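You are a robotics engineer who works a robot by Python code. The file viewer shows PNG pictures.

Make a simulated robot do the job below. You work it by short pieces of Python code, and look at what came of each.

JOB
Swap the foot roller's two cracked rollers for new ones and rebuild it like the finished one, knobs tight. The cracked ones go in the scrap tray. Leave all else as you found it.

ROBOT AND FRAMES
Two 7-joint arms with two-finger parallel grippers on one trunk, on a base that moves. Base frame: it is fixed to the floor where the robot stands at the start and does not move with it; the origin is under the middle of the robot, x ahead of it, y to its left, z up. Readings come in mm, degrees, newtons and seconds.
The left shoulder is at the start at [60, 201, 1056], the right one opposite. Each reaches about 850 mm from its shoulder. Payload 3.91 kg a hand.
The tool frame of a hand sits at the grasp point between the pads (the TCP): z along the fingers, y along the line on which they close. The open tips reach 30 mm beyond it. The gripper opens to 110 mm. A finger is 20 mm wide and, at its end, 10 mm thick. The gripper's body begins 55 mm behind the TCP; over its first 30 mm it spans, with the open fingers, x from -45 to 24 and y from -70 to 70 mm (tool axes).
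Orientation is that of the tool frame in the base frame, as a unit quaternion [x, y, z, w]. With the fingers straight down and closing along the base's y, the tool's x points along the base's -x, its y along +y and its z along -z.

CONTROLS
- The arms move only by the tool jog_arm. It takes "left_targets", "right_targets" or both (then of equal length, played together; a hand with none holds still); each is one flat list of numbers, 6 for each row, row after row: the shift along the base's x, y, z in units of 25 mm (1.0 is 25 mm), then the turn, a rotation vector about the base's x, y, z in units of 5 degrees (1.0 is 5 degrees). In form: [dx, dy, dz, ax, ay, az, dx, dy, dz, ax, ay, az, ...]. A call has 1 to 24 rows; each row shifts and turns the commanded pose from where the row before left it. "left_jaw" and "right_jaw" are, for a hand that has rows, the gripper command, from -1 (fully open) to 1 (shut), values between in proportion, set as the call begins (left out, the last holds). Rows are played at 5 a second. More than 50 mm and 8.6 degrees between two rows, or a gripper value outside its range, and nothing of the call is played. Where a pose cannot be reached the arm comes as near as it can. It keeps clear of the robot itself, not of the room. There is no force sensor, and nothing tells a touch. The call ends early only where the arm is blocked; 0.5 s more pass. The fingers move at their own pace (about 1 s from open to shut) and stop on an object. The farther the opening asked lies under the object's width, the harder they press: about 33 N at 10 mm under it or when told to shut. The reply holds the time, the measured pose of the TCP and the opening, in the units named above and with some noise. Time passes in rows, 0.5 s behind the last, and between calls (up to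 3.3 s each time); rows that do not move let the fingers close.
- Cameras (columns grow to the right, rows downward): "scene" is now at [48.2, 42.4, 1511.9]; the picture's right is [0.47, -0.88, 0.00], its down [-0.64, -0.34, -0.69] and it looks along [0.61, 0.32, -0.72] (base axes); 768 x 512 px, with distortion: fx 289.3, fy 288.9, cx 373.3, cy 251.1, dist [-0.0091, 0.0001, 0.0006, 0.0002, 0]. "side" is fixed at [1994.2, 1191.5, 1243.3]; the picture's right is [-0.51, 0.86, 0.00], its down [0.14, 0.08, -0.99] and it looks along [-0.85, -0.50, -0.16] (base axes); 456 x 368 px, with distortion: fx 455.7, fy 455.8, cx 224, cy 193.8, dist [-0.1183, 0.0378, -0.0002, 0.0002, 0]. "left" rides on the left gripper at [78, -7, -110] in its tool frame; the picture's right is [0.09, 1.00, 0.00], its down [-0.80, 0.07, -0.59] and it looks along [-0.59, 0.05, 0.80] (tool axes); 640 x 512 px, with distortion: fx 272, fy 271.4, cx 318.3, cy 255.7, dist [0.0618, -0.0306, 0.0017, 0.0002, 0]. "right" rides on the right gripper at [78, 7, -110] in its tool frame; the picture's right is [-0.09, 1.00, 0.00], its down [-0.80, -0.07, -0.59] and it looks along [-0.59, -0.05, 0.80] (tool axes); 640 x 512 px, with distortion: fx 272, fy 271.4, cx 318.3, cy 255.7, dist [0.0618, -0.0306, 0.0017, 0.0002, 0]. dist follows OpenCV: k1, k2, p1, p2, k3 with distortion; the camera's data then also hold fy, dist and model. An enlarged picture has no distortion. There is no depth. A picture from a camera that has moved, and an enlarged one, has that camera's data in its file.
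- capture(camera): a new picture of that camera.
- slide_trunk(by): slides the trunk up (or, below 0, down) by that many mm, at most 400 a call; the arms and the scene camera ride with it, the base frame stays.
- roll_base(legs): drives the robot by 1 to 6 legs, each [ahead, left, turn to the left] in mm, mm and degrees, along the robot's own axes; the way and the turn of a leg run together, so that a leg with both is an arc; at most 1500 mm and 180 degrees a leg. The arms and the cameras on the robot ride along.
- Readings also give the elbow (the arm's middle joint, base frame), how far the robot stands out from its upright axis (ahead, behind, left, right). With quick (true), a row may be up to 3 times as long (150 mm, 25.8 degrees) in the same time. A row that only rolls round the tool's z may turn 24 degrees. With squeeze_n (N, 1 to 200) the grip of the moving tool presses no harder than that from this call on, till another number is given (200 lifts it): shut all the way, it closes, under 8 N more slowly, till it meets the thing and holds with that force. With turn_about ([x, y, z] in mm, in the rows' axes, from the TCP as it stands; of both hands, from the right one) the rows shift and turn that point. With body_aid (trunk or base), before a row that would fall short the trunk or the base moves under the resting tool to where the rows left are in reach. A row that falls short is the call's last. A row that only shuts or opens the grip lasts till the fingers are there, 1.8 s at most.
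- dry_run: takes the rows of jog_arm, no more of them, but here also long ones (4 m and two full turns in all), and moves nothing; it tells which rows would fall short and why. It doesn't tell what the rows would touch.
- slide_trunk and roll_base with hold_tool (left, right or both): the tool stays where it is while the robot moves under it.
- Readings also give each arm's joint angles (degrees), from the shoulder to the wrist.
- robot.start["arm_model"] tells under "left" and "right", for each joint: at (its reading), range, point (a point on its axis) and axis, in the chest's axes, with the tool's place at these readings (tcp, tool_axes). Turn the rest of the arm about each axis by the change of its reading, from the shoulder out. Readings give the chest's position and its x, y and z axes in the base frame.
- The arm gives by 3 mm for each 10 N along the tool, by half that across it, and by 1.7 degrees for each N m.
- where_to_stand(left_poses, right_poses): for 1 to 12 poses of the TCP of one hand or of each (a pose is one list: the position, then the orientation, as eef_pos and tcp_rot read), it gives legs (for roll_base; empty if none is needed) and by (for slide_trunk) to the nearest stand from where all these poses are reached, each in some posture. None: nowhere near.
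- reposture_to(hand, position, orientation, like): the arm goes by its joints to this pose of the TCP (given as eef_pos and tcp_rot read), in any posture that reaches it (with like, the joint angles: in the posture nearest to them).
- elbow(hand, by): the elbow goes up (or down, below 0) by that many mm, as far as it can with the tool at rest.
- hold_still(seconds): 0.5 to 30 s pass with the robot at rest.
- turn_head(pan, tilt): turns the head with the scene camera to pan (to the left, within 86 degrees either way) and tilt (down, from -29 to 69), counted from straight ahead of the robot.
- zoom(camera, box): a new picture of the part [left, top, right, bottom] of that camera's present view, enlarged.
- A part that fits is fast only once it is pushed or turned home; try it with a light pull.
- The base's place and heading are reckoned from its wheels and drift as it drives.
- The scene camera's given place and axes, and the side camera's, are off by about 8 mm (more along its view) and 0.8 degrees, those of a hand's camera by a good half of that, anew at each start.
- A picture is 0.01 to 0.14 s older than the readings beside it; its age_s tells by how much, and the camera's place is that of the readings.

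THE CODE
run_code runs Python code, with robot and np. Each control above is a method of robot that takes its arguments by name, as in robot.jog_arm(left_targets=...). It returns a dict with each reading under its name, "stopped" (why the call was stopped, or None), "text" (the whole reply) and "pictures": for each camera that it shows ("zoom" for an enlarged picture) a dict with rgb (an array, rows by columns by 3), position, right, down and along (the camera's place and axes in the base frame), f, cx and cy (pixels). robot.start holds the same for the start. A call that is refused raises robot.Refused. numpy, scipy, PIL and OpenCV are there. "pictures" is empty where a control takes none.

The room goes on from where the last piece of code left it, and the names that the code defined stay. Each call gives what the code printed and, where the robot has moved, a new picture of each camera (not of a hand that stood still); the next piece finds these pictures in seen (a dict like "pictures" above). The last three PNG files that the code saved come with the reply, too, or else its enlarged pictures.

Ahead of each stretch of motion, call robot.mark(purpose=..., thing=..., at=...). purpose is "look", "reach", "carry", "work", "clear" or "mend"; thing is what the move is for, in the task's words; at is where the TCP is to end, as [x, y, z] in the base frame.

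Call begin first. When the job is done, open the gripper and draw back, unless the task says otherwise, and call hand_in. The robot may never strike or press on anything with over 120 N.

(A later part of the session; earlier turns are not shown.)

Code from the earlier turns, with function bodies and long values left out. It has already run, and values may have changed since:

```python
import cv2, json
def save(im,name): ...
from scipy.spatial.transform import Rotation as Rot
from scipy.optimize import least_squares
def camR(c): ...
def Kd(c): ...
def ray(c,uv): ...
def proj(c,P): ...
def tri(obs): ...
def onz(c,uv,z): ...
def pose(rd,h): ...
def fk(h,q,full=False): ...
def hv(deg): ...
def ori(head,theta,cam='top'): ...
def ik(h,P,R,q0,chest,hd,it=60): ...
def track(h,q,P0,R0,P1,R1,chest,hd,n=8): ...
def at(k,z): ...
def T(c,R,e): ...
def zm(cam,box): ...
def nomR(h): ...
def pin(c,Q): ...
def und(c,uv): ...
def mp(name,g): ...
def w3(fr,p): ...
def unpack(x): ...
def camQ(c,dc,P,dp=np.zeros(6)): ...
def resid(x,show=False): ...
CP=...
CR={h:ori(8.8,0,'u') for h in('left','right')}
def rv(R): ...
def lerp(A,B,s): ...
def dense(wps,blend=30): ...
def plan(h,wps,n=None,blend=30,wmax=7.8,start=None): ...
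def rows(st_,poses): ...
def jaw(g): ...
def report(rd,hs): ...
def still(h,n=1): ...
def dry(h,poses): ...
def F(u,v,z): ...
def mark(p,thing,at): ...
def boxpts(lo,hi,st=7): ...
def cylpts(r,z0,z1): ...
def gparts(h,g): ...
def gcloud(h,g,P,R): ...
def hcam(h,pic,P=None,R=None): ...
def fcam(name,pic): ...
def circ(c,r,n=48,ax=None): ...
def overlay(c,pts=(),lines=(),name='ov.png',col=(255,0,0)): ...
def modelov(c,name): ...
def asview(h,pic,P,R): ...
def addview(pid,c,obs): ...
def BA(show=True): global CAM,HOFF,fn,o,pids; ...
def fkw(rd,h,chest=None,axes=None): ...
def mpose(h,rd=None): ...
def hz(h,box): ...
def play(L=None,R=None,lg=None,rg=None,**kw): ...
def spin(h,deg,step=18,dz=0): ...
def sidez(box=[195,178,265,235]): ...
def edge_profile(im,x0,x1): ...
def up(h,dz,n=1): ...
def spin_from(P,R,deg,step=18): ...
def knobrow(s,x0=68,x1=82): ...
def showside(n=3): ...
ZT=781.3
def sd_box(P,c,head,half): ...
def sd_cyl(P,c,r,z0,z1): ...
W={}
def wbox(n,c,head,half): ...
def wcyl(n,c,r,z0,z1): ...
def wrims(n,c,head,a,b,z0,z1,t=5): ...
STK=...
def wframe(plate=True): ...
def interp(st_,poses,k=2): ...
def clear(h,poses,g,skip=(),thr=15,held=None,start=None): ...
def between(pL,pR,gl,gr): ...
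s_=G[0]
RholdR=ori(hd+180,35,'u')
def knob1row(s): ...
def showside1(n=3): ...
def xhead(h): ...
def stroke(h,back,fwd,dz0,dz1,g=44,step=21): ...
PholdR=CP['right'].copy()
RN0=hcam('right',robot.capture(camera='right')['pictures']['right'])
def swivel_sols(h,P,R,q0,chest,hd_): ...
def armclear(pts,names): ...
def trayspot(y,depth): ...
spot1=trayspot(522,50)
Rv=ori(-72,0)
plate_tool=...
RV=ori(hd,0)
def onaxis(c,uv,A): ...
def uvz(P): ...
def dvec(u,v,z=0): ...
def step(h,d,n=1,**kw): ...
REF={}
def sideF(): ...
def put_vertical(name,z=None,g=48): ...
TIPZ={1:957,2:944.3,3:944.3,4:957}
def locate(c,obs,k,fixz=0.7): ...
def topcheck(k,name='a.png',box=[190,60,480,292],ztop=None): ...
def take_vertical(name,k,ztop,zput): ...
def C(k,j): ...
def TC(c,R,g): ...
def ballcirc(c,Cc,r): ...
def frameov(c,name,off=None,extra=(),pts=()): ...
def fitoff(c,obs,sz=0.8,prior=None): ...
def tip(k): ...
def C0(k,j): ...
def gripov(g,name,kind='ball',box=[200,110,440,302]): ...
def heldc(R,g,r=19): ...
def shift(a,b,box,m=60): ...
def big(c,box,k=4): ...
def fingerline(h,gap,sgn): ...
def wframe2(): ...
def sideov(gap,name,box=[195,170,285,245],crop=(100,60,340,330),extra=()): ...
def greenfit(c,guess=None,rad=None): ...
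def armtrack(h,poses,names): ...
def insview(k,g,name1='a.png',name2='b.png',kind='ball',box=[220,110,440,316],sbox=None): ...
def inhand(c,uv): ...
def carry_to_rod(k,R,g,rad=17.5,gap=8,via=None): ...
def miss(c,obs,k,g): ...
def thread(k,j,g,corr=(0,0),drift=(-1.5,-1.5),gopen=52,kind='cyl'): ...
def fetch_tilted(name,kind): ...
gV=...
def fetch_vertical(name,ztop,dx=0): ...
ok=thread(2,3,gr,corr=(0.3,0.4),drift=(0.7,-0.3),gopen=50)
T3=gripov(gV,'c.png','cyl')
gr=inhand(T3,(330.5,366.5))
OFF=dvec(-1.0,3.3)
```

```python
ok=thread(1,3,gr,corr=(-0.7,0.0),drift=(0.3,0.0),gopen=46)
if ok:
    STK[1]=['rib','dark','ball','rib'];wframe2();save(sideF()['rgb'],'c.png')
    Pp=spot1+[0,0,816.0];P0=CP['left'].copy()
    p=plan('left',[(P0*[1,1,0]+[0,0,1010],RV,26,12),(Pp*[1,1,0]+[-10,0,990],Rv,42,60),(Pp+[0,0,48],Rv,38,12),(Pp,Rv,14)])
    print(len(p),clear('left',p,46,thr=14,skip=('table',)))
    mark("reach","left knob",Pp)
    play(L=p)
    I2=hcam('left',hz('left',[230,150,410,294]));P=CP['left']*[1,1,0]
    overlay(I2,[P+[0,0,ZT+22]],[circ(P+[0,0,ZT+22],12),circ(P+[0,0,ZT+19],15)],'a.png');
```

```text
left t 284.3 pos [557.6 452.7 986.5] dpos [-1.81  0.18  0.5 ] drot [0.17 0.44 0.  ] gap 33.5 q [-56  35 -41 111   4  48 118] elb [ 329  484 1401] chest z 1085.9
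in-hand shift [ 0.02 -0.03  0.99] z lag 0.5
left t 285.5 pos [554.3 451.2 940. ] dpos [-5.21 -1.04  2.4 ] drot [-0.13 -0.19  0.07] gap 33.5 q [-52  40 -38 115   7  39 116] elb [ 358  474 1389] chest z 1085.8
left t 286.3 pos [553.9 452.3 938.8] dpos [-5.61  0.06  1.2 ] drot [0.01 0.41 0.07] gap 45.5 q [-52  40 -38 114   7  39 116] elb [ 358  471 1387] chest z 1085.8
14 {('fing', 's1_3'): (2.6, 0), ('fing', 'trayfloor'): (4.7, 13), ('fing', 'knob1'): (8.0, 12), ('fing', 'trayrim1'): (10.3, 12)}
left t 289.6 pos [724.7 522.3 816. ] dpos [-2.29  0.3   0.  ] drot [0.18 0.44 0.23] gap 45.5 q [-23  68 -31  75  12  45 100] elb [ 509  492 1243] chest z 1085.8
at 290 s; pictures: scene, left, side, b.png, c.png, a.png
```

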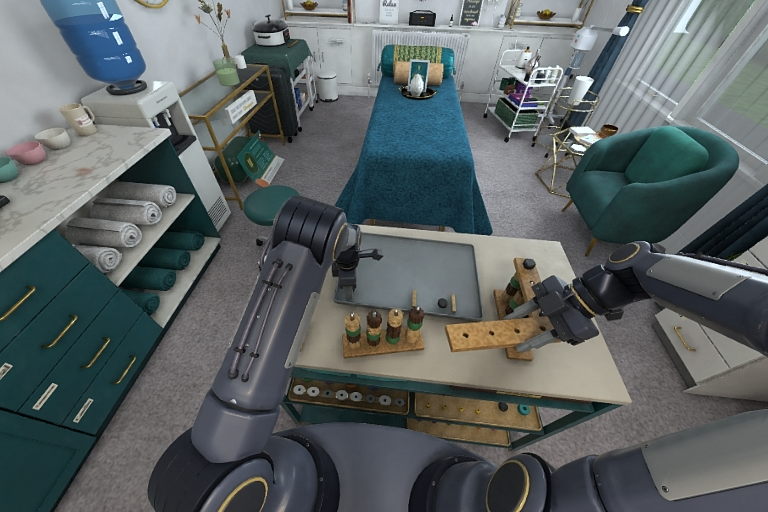

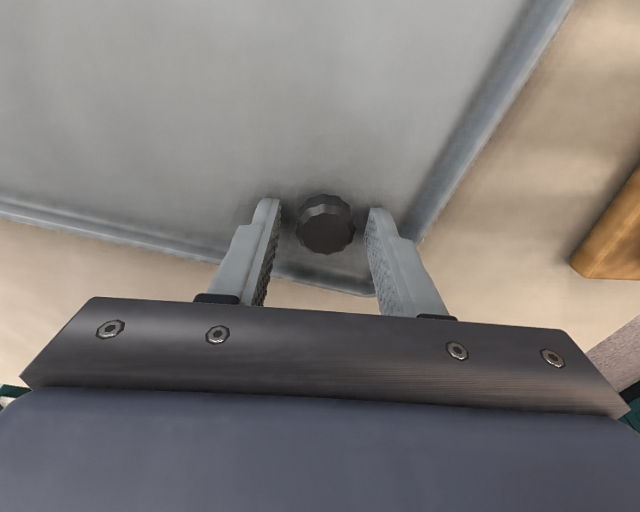

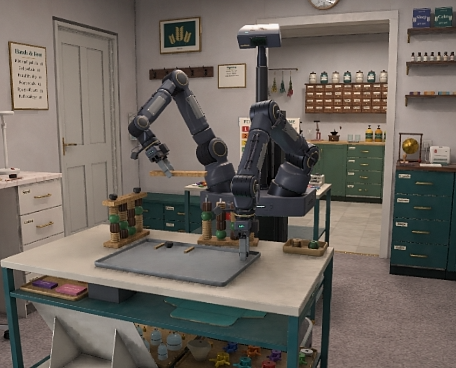

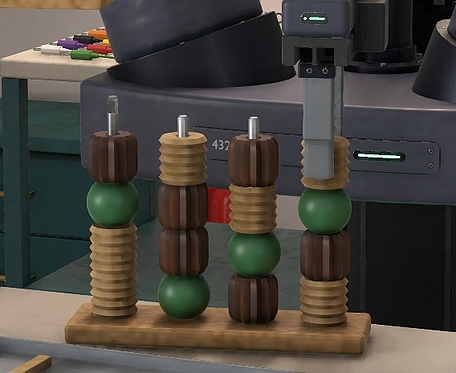

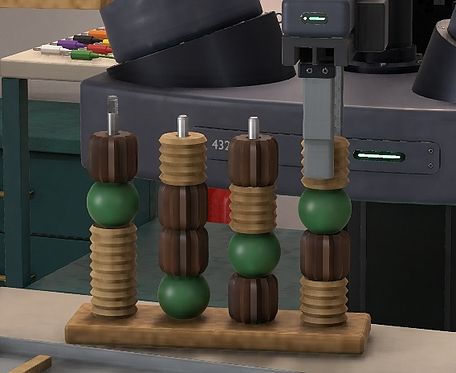

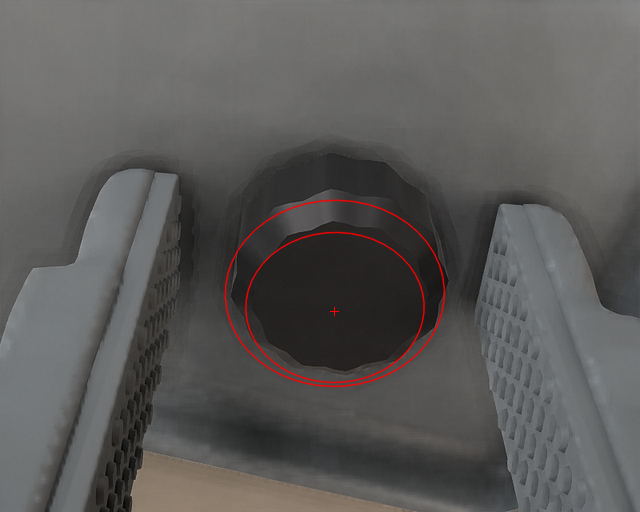

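```python
rd=step('left',Rv[:,0]*1.6+Rv[:,1]*0.5)
mark("carry","left knob, toward its stud",F(0,2,1058))
rd=play(L=still('left'),lg=0)
I3=hcam('left',hz('left',[230,150,410,294]));P=CP['left']*[1,1,0]
overlay(I3,[P+[0,0,ZT+22]],[circ(P+[0,0,ZT+22],12),circ(P+[0,0,ZT+19],15)],'a.png');W.pop('knob1')
Rk=ori(-22,0);P0=CP['left'].copy();Ph=F(-1,2.5,1058)
p=plan('left',[(P0+[0,0,60],Rv,24,25),(P0*[.75,.75,0]+Ph*[.25,.25,0]+[0,0,1040],ori(-50,0),42,60),(Ph,Rk,36)])
print(len(p),dry('left',p),clear('left',p,30,held=cylpts(15,13,35),thr=20,skip=('table','trayfloor')))
rd=play(L=p+[p[-1]])
print([l for l in rd['text'].split('\n') if 'allow' in l])
LA=hcam('left',hz('left',[280,0,580,240]));frameov(LA,'b.png',off=dvec(-1,2.5))
RA=hcam('right',robot.capture(camera='right')['pictures']['right']);print('plate shift in right hand',shift(RN0['rgb'],RA['rgb'],(250,150,390,290)))
SCA=fcam('scene',zm('scene',[330,280,445,357]));frameov(SCA,'c.png',off=dvec(0,0))
```

```text
left t 290.3 pos [724.5 521.  816.5] dpos [-2.51  0.68  0.5 ] drot [0.18 0.44 0.23] gap 45.5 q [-24  68 -31  75  12  45 100] elb [ 507  491 1246] chest z 1085.8
left t 291.3 pos [723.5 521.6 817.8] dpos [-3.51  1.28  1.8 ] drot [0.13 0.19 0.14] gap 28.7 q [-24  68 -31  75  12  44 100] elb [ 510  492 1251] chest z 1085.8
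11 every row is in reach {('fing', 'trayrim1'): (18.0, 0)}
left t 293.9 pos [ 553.8  453.7 1059.5] dpos [-4.01 -0.3   1.5 ] drot [0.13 0.09 0.21] gap 28.7 q [-72  32 -59 106   9  62 161] elb [ 277  467 1410] chest z 1084.4
["left joints allow a turn about the tool's z of: [360.0, -60.0]"]
{1: [93.4, 367.2], 2: [219.7, 260.2], 3: [374.1, 144.8], 4: [600.5, -6.9]}
plate shift in right hand (np.float32(0.18070984), np.float32(-0.07807922), 0.7207914590835571)
{1: [149.9, 215.9], 2: [299.2, 221.8], 3: [445.1, 209.0], 4: [593.9, 177.5]}
at 294 s; pictures: scene, left, side, a.png, b.png, c.png
```

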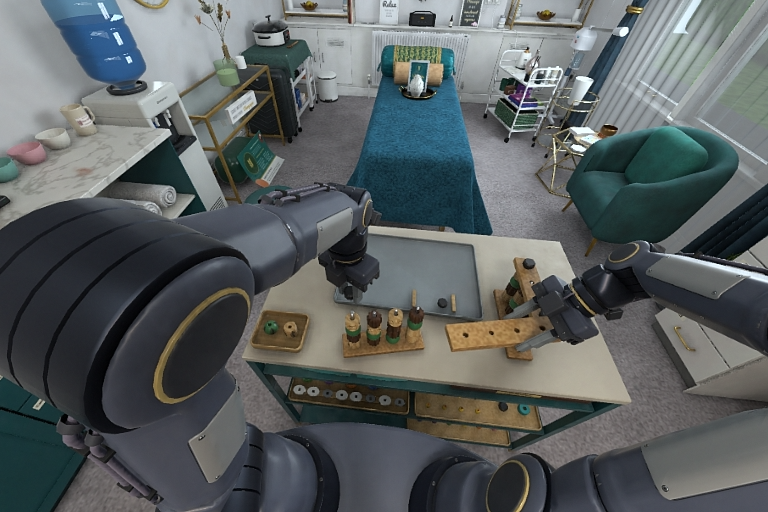

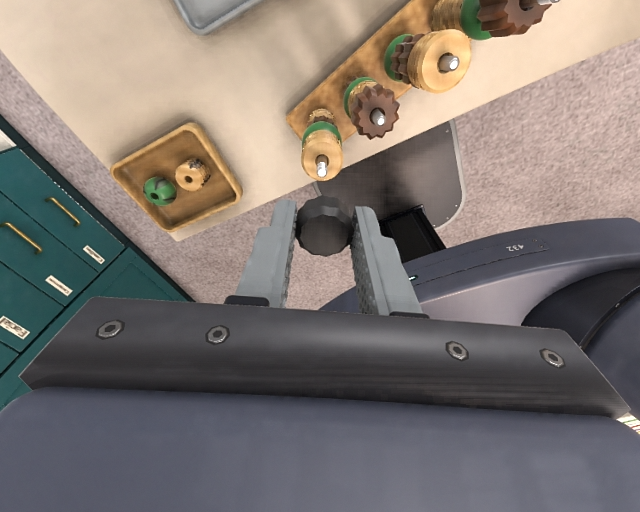

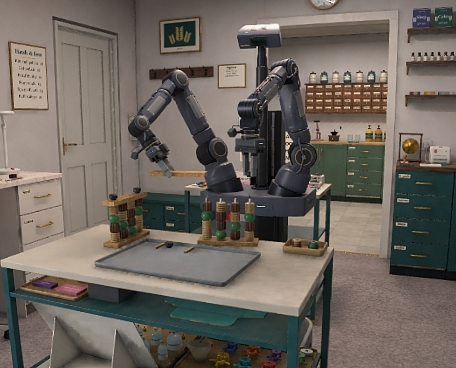

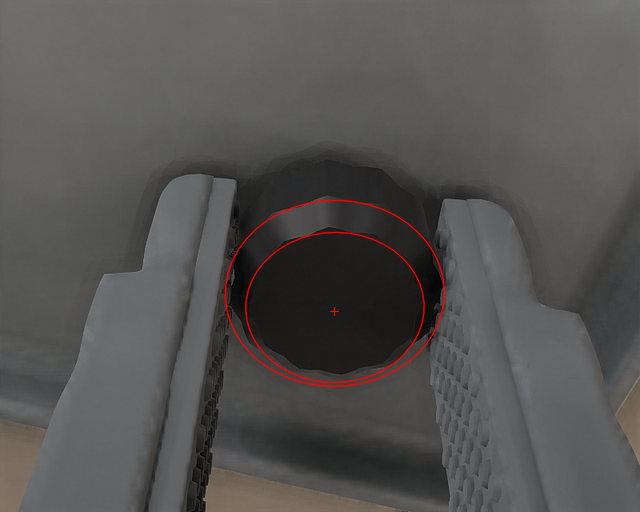

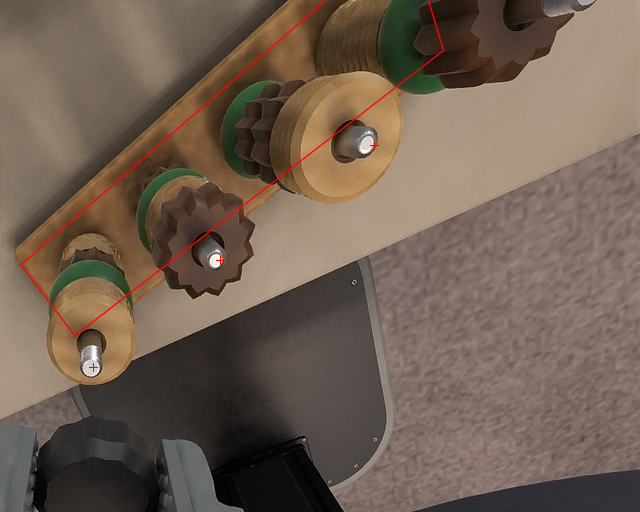

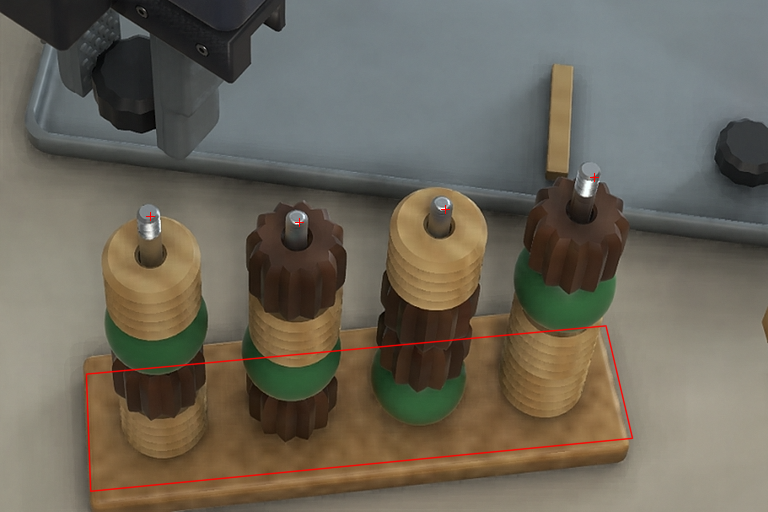

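```python
print(type(RN0), RN0.keys() if isinstance(RN0,dict) else RN0.shape)
save(RN0['rgb'] if isinstance(RN0,dict) else RN0,'a.png')
r=robot.capture(camera='right')['pictures']['right'];save(r['rgb'],'b.png')
print(list(W.keys()))
print(plate_tool.min(0),plate_tool.max(0))
print(OFF, uvz(PholdR))
Pov=PholdR+[0,0,40]+dvec(-1,1.5)
pR=plan('right',[(np.array([580,215,1000.]),RholdR,40),(Pov,RholdR,30)])
print(len(pR),np.array([p[0] for p in pR]))
print(clear('right',pR,50,held=plate_tool,thr=25))
print(between(still('left',1),pR,28.7,50))
print(dry('right',pR))
```

```text
<class 'dict'> dict_keys(['position', 'right', 'down', 'along', 'f', 'cx', 'cy', 'fy', 'dist', 'model', 'age_s', 'rgb', 'P', 'R', 'h'])
['table', 'finished', 'knob4', 'base', 'rod1', 'rod2', 's2_0', 'rod3', 's3_0', 's3_1', 's3_2', 's3_3', 'rod4', 's4_0', 's4_1', 's4_2', 's4_3', 'trayfloor', 'trayrim0', 'trayrim1', 'trayrim2', 'trayrim3', 'scraprim0', 'scraprim1', 'scraprim2', 'scraprim3', 'scrapfloor', 'slat1', 'slat2', 'x1', 'x2', 's2_1', 's1_0', 's1_1', 's1_2', 's2_2', 's2_3', 's1_3']
[-115.3   -25.4   -34.04] [ 72.7   24.6  103.86]
[2.74 2.09 0.  ] [115.52  -0.4  953.88]
9 [[ 567.34  122.18 1029.53]
 [ 572.03  156.54 1018.6 ]
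 [ 576.71  190.85 1007.73]
 [ 580.97  222.67 1000.72]
 [ 584.63  250.72  998.32]
 [ 588.12  277.74  997.05]
 [ 591.62  304.75  995.79]
 [ 595.12  331.77  994.52]
 [ 596.87  345.28  993.88]]
{('fing', 'rod4'): (9.1, 6), ('held', 'rod4'): (13.0, 8), ('held', 'rod1'): (13.0, 8)}
[242, 212, 183, 157, 134, 112, 91, 72, 62]
every row is in reach
at 294 s; pictures: scene, side, a.png, b.png
```

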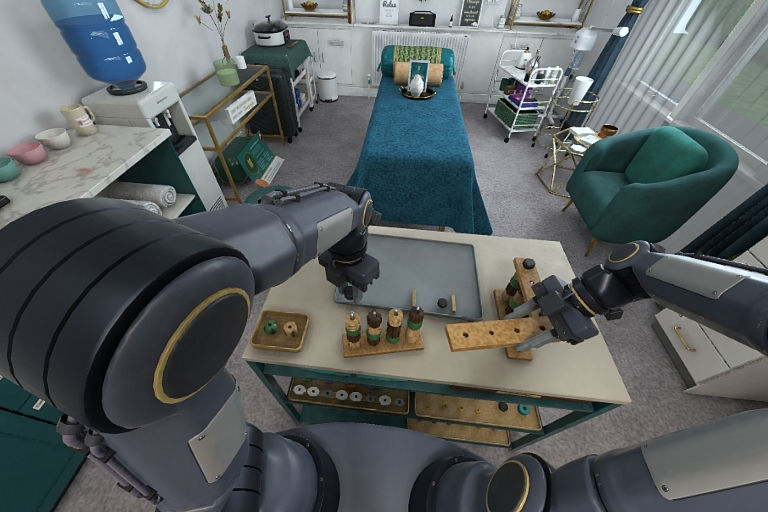

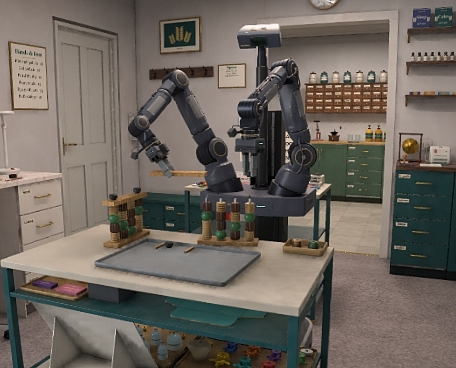

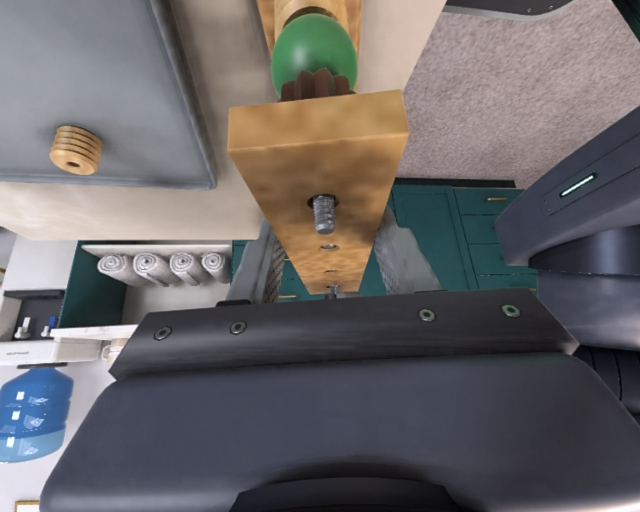

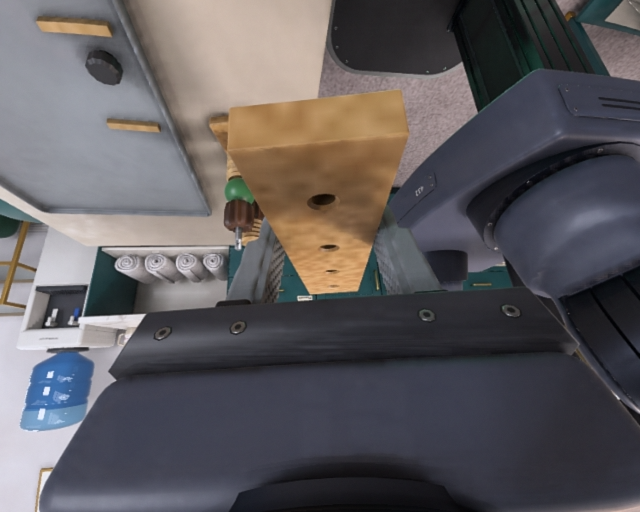

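```python
mark('carry','top plate',PholdR)
Pov=PholdR+[0,0,41]+dvec(-1,1.5)
pR=plan('right',[(np.array([580,215,1002.]),RholdR,40),(Pov,RholdR,30)])
rd=play(R=pR)
print(CP['right'],mpose('right')[0],mpose('left')[0])
LB=zm('left',[280,0,580,240]);save(LB['rgb'],'a.png')
sB=zm('side',[185,160,275,235]);save(sB['rgb'],'b.png')
SCB=zm('scene',[330,280,445,357]);save(SCB['rgb'],'c.png')
```

```text
right t 296.2 pos [597.7 342.8 994.7] dpos [ 0.83 -2.48 -0.18] drot [ 0.01  0.23 -0.3 ] gap 49.8 q [  0  32  16 107  10  46 -94] elb [ 469   54 1351] chest z 1085.4
[596.87 345.28 994.88] [597.7 342.8 994.7] [ 554.2  454.1 1059.5]
at 296 s; pictures: scene, right, side, a.png, b.png, c.png
```

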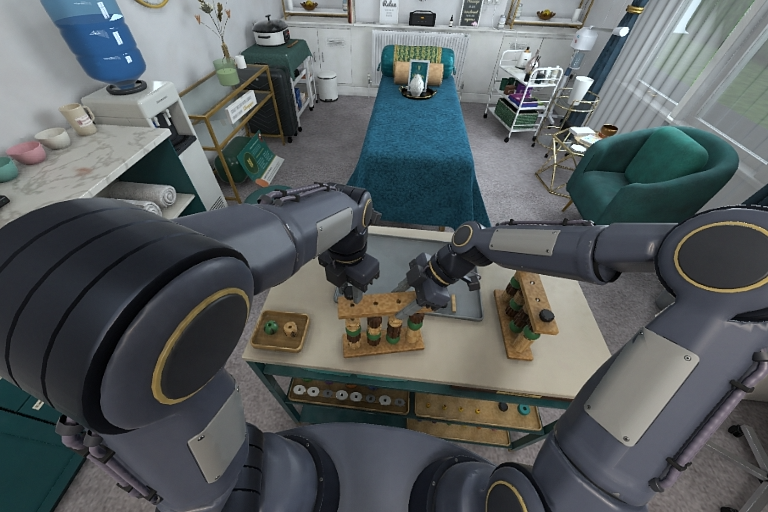

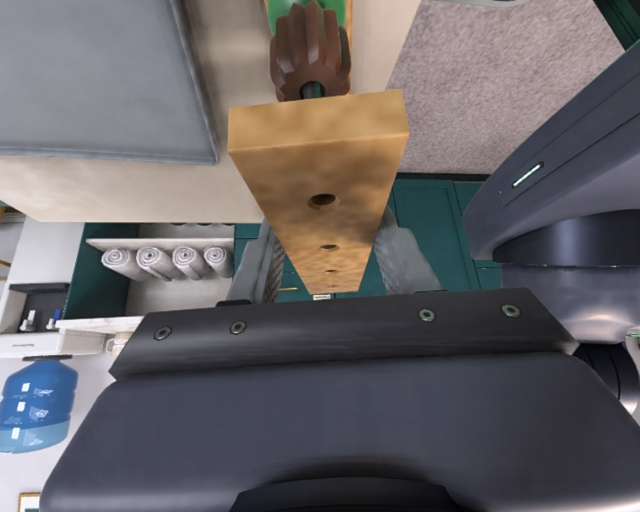

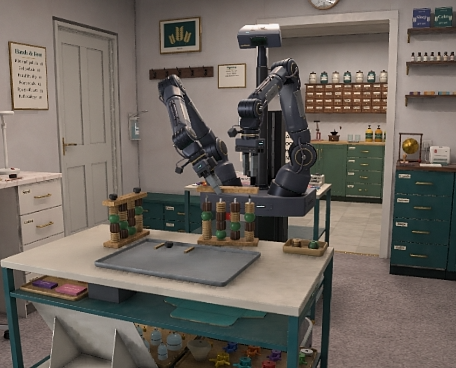

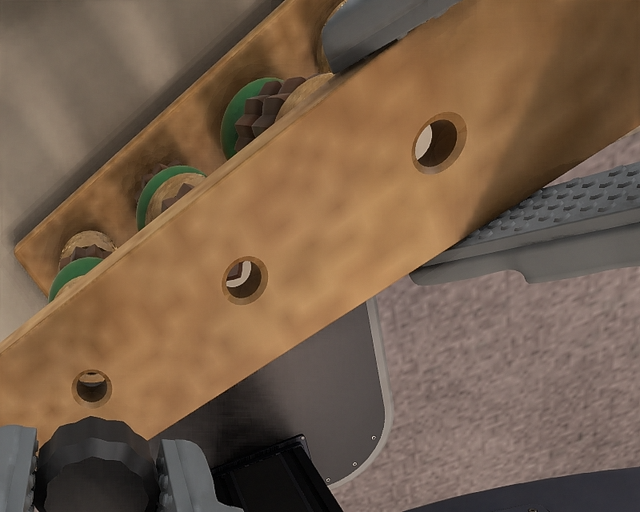

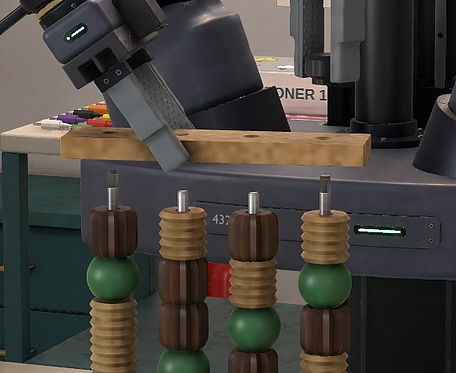

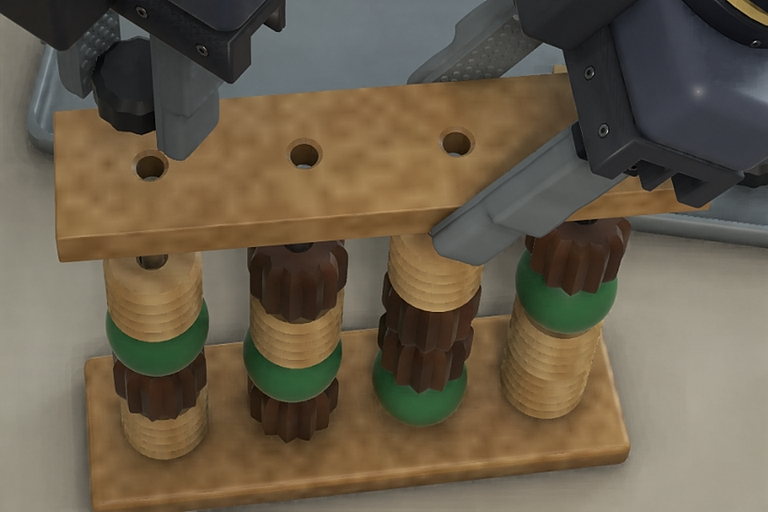

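```python
print(type(LA),type(SCA), LA.keys())
cL=hcam('left',LB);cLA=hcam('left',LA)
def fitrow(cs,obs,zs,z0=0,zsig=3.0):
    def res(d):
        r=[]
        for c,ob,w in zip(cs,obs,[1,1,1]):
            for j,uv in ob.items():
                P=F((j-1)*s_+d[0],d[1]+(j-1)*s_*np.radians(d[3]),zs[j]+d[2]+(j-1)*s_*np.radians(d[4]))
                r+=list((proj(c,P)[0]-uv)*w)
        return np.r_[r,d[2]/zsig,d[4]/0.7]
    s=least_squares(res,np.zeros(5));return s.x.round(2),np.abs(s.fun).max().round(2)
print('tips L',fitrow([cLA],[{1:(91,368),2:(215.5,259.5),3:(367.5,144)}],TIPZ,zsig=1))
zt={j:986 for j in range(1,5)}
print('holes L',fitrow([cL],[{1:(91.5,388),2:(244.5,280),3:(439,142.5)}],zt))
cS=fcam('scene',SCB);cSA=fcam('scene',SCA) if 'P' not in SCA else SCA
print('tips S',fitrow([cSA],[{1:(148,212),2:(296,216.5),3:(442,204),4:(590,169.5)}],TIPZ,zsig=1))
print('holes S',fitrow([cS],[{1:(150,166),2:(304,153),3:(457,143)}],zt,zsig=1))
print(cS['position'],cSA['position'])
sb=zm('side',[200,178,260,210]);save(cv2.resize(sb['rgb'],None,fx=2.5,fy=2.5,interpolation=cv2.INTER_CUBIC),'a.png');print(sb['rgb'].shape,sb['f'])
save(cv2.resize(LB['rgb'][100:440,40:500],None,fx=2.5,fy=2.5,interpolation=cv2.INTER_CUBIC),'b.png')
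save(LA['rgb'],'c.png')
```

```text
<class 'dict'> <class 'dict'> dict_keys(['position', 'right', 'down', 'along', 'f', 'cx', 'cy', 'age_s', 'rgb', 'P', 'R', 'h'])
tips L (array([-2.02,  2.7 , -0.56,  0.48, -0.4 ]), np.float64(0.58))
holes L (array([ 0.13,  5.33, -2.69, -0.62, -0.04]), np.float64(0.9))
tips S (array([10.79,  2.9 ,  0.87, -0.1 ,  1.16]), np.float64(1.66))
holes S (array([ 0.88,  2.46, -0.13, -0.57, -0.08]), np.float64(0.94))
[ 234.79  327.76 1541.12] [ 229.43  324.78 1543.61]
(373, 456, 3) 3459.9
at 296 s; pictures: a.png, b.png, c.png
```

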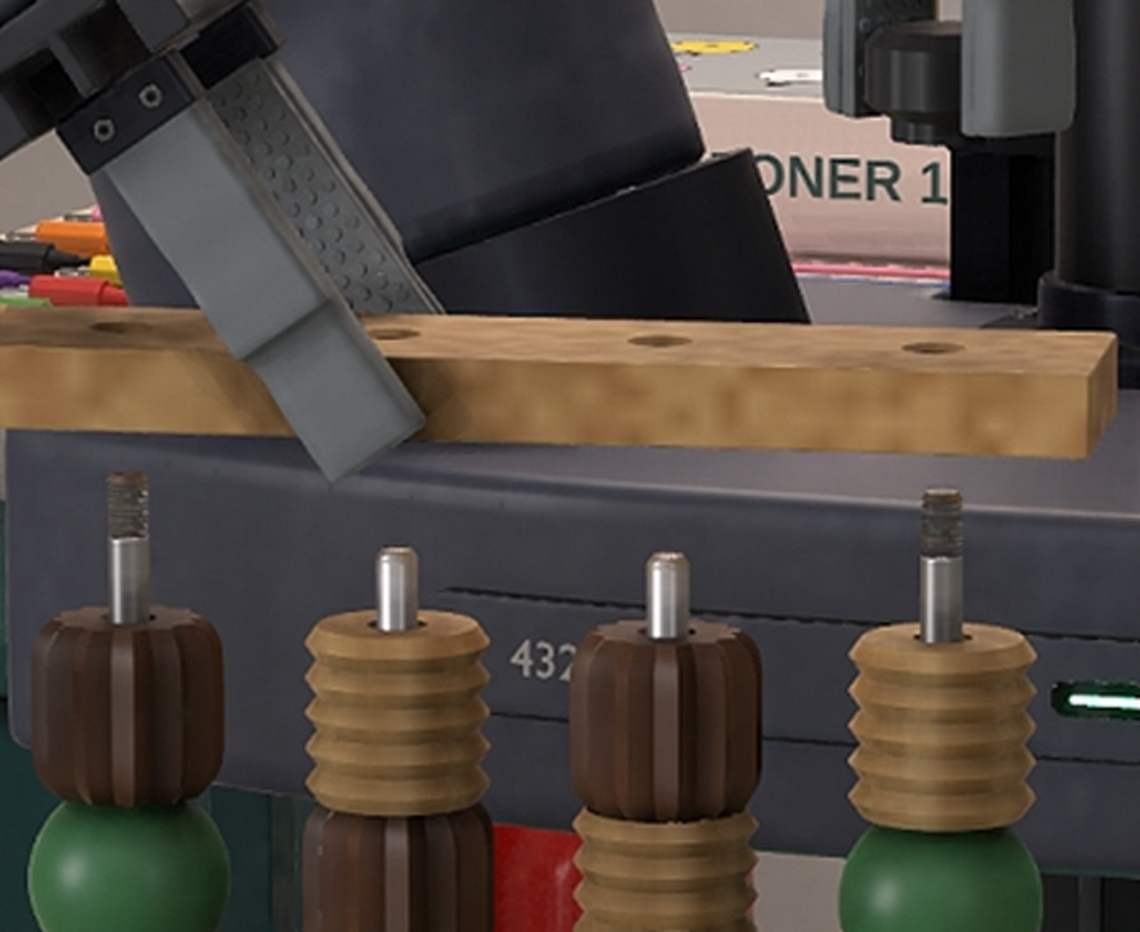

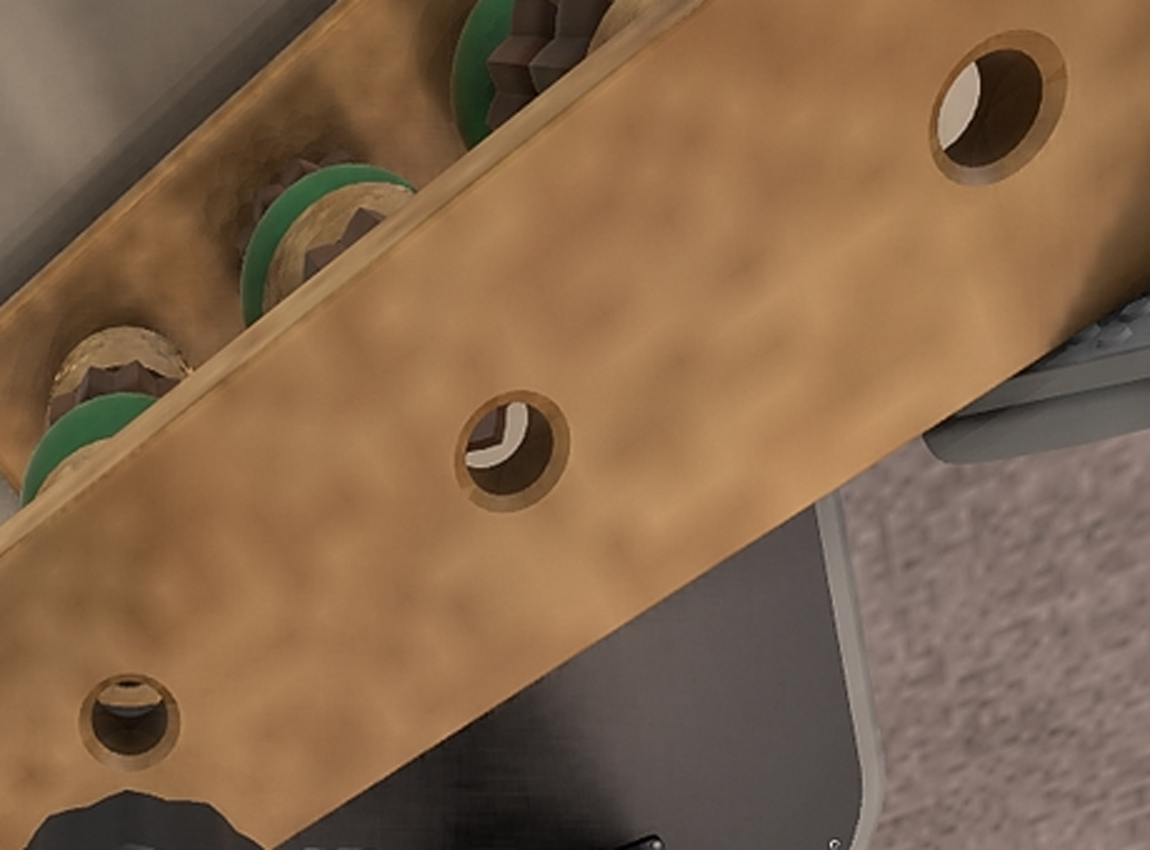

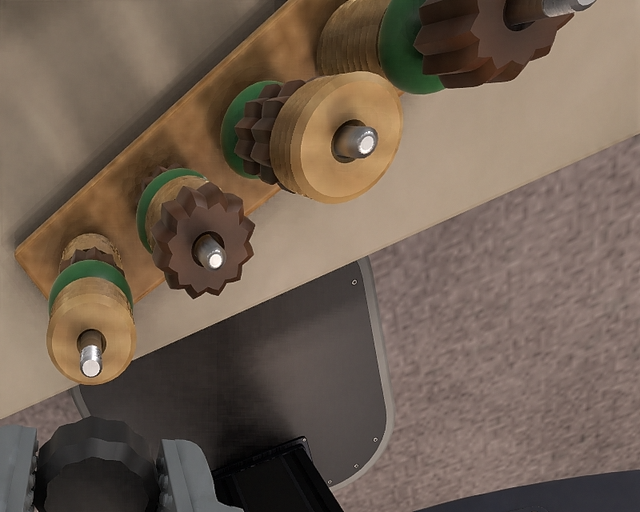

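```python
cD=fcam('side',sb)
def sd(p): return ((p[0]+.5)/2.5-.5,(p[1]+.5)/2.5-.5)
tD={4:sd((127.5,477)),3:sd((397,551)),2:sd((667,556)),1:sd((942,494))}
hD={4:sd((121,327)),2:sd((660,341)),1:sd((933,348))}
tL={1:(91,368),2:(215.5,259.5),3:(367.5,144)}
def lb(p): return ((p[0]+.5)/2.5-.5+40,(p[1]+.5)/2.5-.5+100)
hL={1:lb((129.5,722)),2:lb((512,452)),3:lb((998,108))}
tS={1:(148,212),2:(296,216.5),3:(442,204),4:(590,169.5)};hS={1:(150,166),2:(304,153),3:(457,143)}
print('tips S',fitrow([cS],[tS],TIPZ,zsig=1))
def joint(cams,tips,holes,zt,w):
    # unknown: frame (u,v,yaw), plate (u,v,z,yaw,pitch), camera shifts(3 each)
    def res(x):
        r=[]
        for k,(c,tp,hl) in enumerate(zip(cams,tips,holes)):
            sh=x[8+3*k:11+3*k]
            for j,uv in tp.items(): r+=list((proj(c,F((j-1)*s_+x[0],x[1]+(j-1)*s_*np.radians(x[2]),TIPZ[j])+sh)[0]-uv)*w[k])
            for j,uv in hl.items(): r+=list((proj(c,F((j-1)*s_+x[3],x[4]+(j-1)*s_*np.radians(x[6]),zt+x[5]+(j-1)*s_*np.radians(x[7]))+sh)[0]-uv)*w[k])
            r+=list(sh/(0.5 if k==0 else 5))
        return np.array(r)
    s=least_squares(res,np.zeros(8+3*len(cams)));x=s.x
    print('frame',x[:3].round(2),'plate',x[3:8].round(2),'res',np.abs(s.fun).max().round(2))
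    print('plate-frame: du',(x[3]-x[0]).round(2),'dv at 1..4',[(x[4]-x[1]+j*s_*np.radians(x[6]-x[2])).round(2) for j in range(4)],'dyaw',(x[6]-x[2]).round(2))
    return x
xj=joint([cL,cS,cD],[tL,tS,tD],[hL,hS,hD],986,[1,1,1.5])
RZ=hcam('right',zm('right',[240,0,400,128]));save(RZ['rgb'],'a.png')
```

```text
tips S (array([-1.07,  1.99, -0.09,  0.57, -0.01]), np.float64(1.12))
frame [-1.97  2.87  0.66] plate [-0.11  5.06 -1.32 -0.62  0.16] res 2.22
plate-frame: du 1.86 dv at 1..4 [np.float64(2.2), np.float64(1.03), np.float64(-0.13), np.float64(-1.29)] dyaw -1.28
at 296 s; pictures: a.png
```

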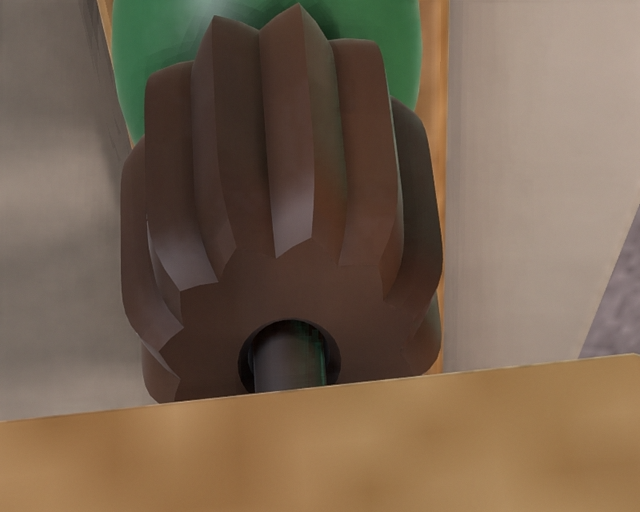

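```python
RH=hcam('right',zm('right',[280,170,360,234]));save(RH['rgb'],'a.png')
cR=hcam('right',robot.capture(camera='right')['pictures']['right'])
ztop=CP['right'][2]-8.9
for nm,uv in [('h4',(321.7,200.5)),('h3',(328.7,247.3)),('h2',(331,271.5))]:
    print(nm,uvz(onz(cR,uv,ztop)))
print('rod4',uvz(onz(RZ,(290,362),929.5)), 'edges',uvz(onz(RZ,(254,370),932)),uvz(onz(RZ,(327,365),932)))
print('RN0 h4',uvz(onz(RN0,(321.7,200.5),945)),'stud top',uvz(onz(RN0,(324,226),957)))
print(uvz(cR['position']))
```

```text
h4 [150.55   1.47 985.98]
h3 [ 98.4    1.04 985.98]
h2 [ 46.3    1.6  985.98]
rod4 [149.15   2.18 929.5 ] edges [150.8    6.16 932.  ] [150.37  -1.94 932.  ]
RN0 h4 [151.57  -0.03 945.  ] stud top [154.09  -0.28 957.  ]
[ 243.04   -1.43 1039.93]
at 296 s; pictures: a.png
```

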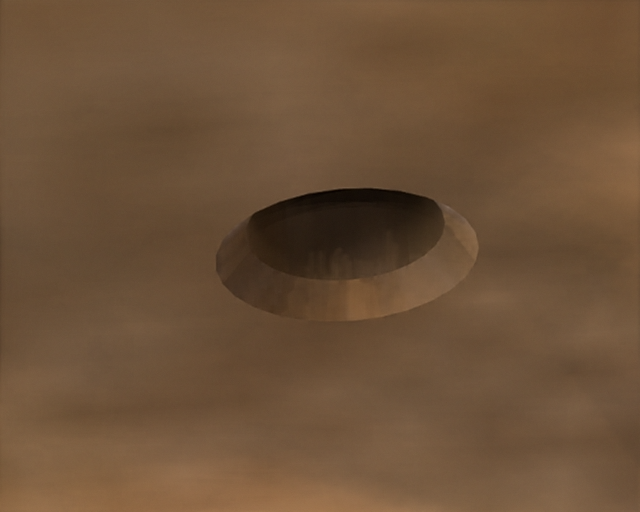

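```python
Rz=lambda a: Rot.from_euler('z',a,degrees=True).as_matrix()
P1=CP['right']+dvec(-1.8,0.2,-7);R1=Rz(1.1)@CR['right']
rd=play(R=plan('right',[(P1,R1)],n=2))
LB=zm('left',[280,0,580,240]);save(cv2.resize(LB['rgb'][100:440,40:500],None,fx=2.5,fy=2.5,interpolation=cv2.INTER_CUBIC),'a.png')
sb=zm('side',[200,178,260,210]);save(cv2.resize(sb['rgb'],None,fx=2.5,fy=2.5,interpolation=cv2.INTER_CUBIC),'b.png')
SCB=zm('scene',[330,280,445,357]);save(SCB['rgb'],'c.png')
```

```text
right t 296.9 pos [597.5 345.2 987.8] dpos [ 1.07 -1.84 -0.08] drot [-0.04  0.18 -0.48] gap 49.8 q [  0  34  16 107  10  45 -95] elb [ 475   58 1351] chest z 1085.4
at 297 s; pictures: scene, right, side, a.png, b.png, c.png
```

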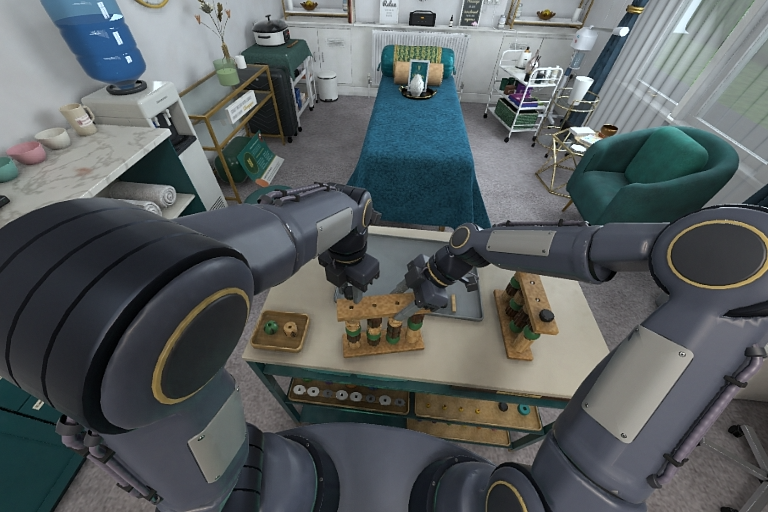

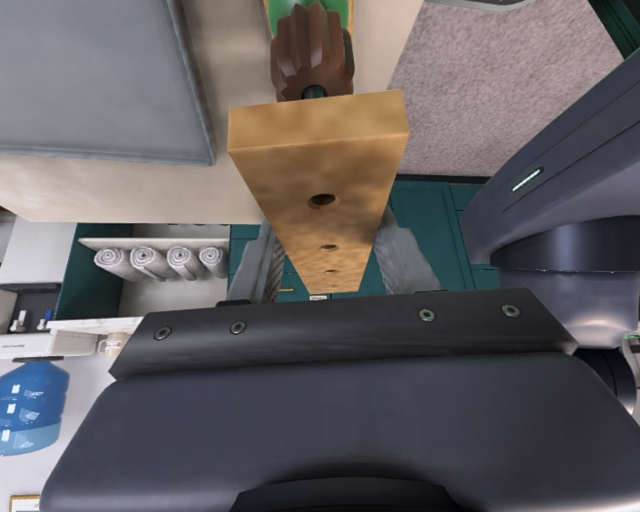

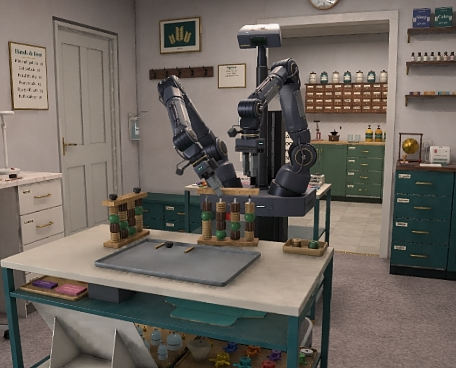

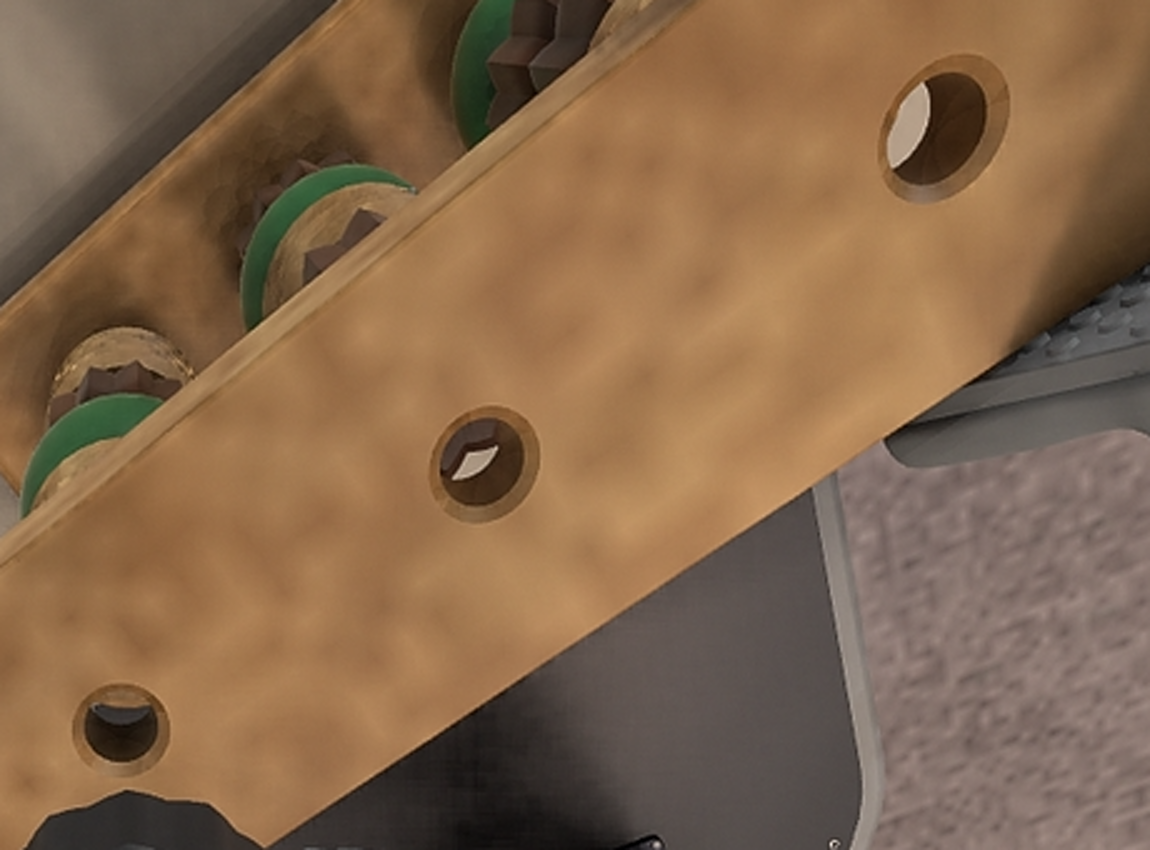

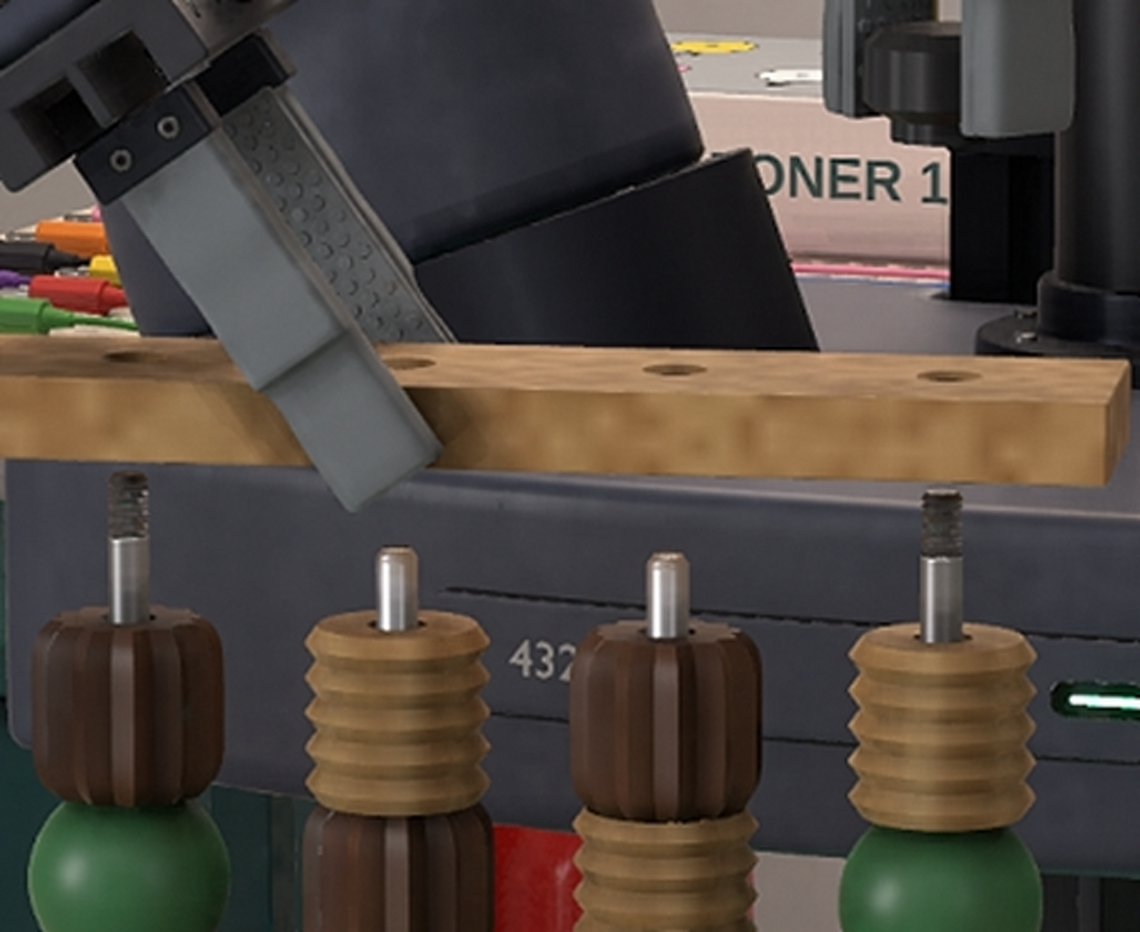

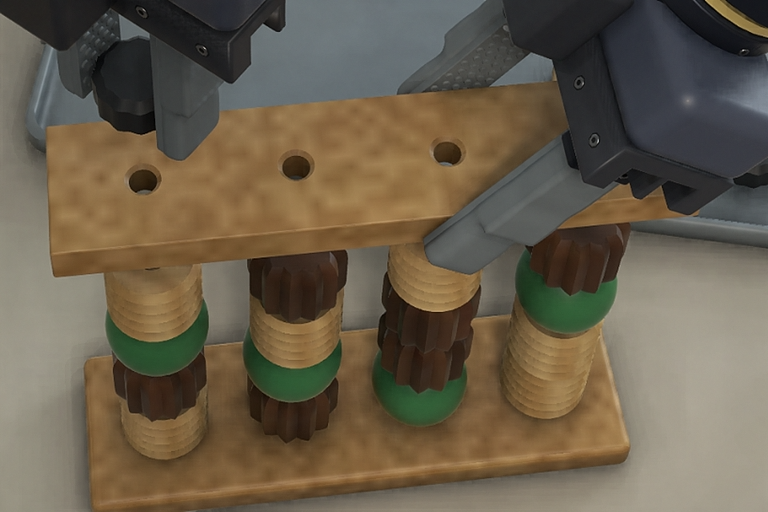

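```python
hD={4:sd((134,357)),2:sd((674,370)),1:sd((949,377))}
hL={1:lb((121,730)),2:lb((484.5,464)),3:lb((944.5,128))}
hS={1:(143,179),2:(296.5,165),3:(448,152)}
xj=joint([cL,cS,cD],[tL,tS,tD],[hL,hS,hD],979,[1,1,1.5])
xj=joint([cL,cD],[tL,tD],[hL,hD],979,[1,1.5])
xj=joint([cS,cD],[tS,tD],[hS,hD],979,[1,1.5])
RZ=hcam('right',zm('right',[240,0,400,128]));save(RZ['rgb'],'a.png')
```

```text
frame [-2.    2.82  0.65] plate [-2.84  3.22  0.16  0.28  0.17] res 1.85
plate-frame: du -0.83 dv at 1..4 [np.float64(0.41), np.float64(0.08), np.float64(-0.25), np.float64(-0.58)] dyaw -0.36
frame [-1.91  2.52  0.61] plate [-2.97  3.54  0.65  0.31  0.16] res 1.81
plate-frame: du -1.06 dv at 1..4 [np.float64(1.02), np.float64(0.75), np.float64(0.48), np.float64(0.21)] dyaw -0.3
frame [-0.95  1.89  0.59] plate [-1.85  1.42  0.6   0.07  0.13] res 1.24
plate-frame: du -0.9 dv at 1..4 [np.float64(-0.47), np.float64(-0.94), np.float64(-1.41), np.float64(-1.89)] dyaw -0.52
at 297 s; pictures: a.png
```

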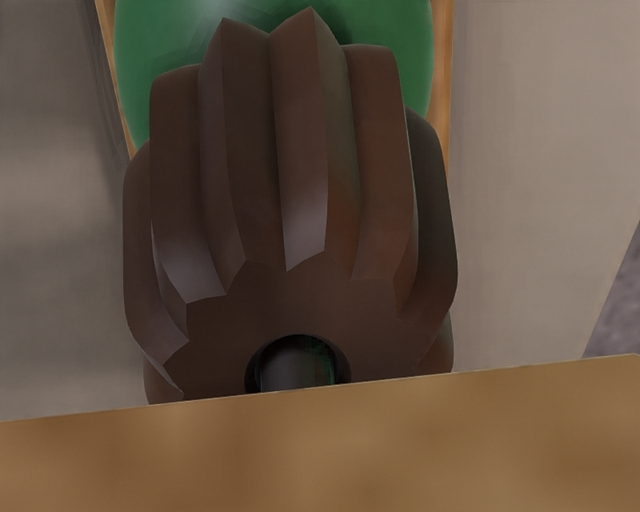

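```python
P1=CP['right']+dvec(0.7,0,-3);R1=Rz(0.2)@CR['right']
rd=play(R=plan('right',[(P1,R1,3),(P1+[0,0,-11],R1,4)],blend=1))
LB=zm('left',[280,0,580,240]);save(cv2.resize(LB['rgb'][100:440,40:500],None,fx=2.5,fy=2.5,interpolation=cv2.INTER_CUBIC),'a.png')
sb=zm('side',[200,178,260,210]);save(cv2.resize(sb['rgb'],None,fx=2.5,fy=2.5,interpolation=cv2.INTER_CUBIC),'b.png')
SCB=zm('scene',[330,280,445,357]);save(SCB['rgb'],'c.png')
```

```text
right t 298.2 pos [597.8 346.3 974. ] dpos [ 1.13 -0.08  0.12] drot [-0.09  0.18 -0.41] gap 49.8 q [  0  35  14 107  11  43 -97] elb [ 479   57 1345] chest z 1085.1
at 298 s; pictures: scene, right, side, a.png, b.png, c.png
```

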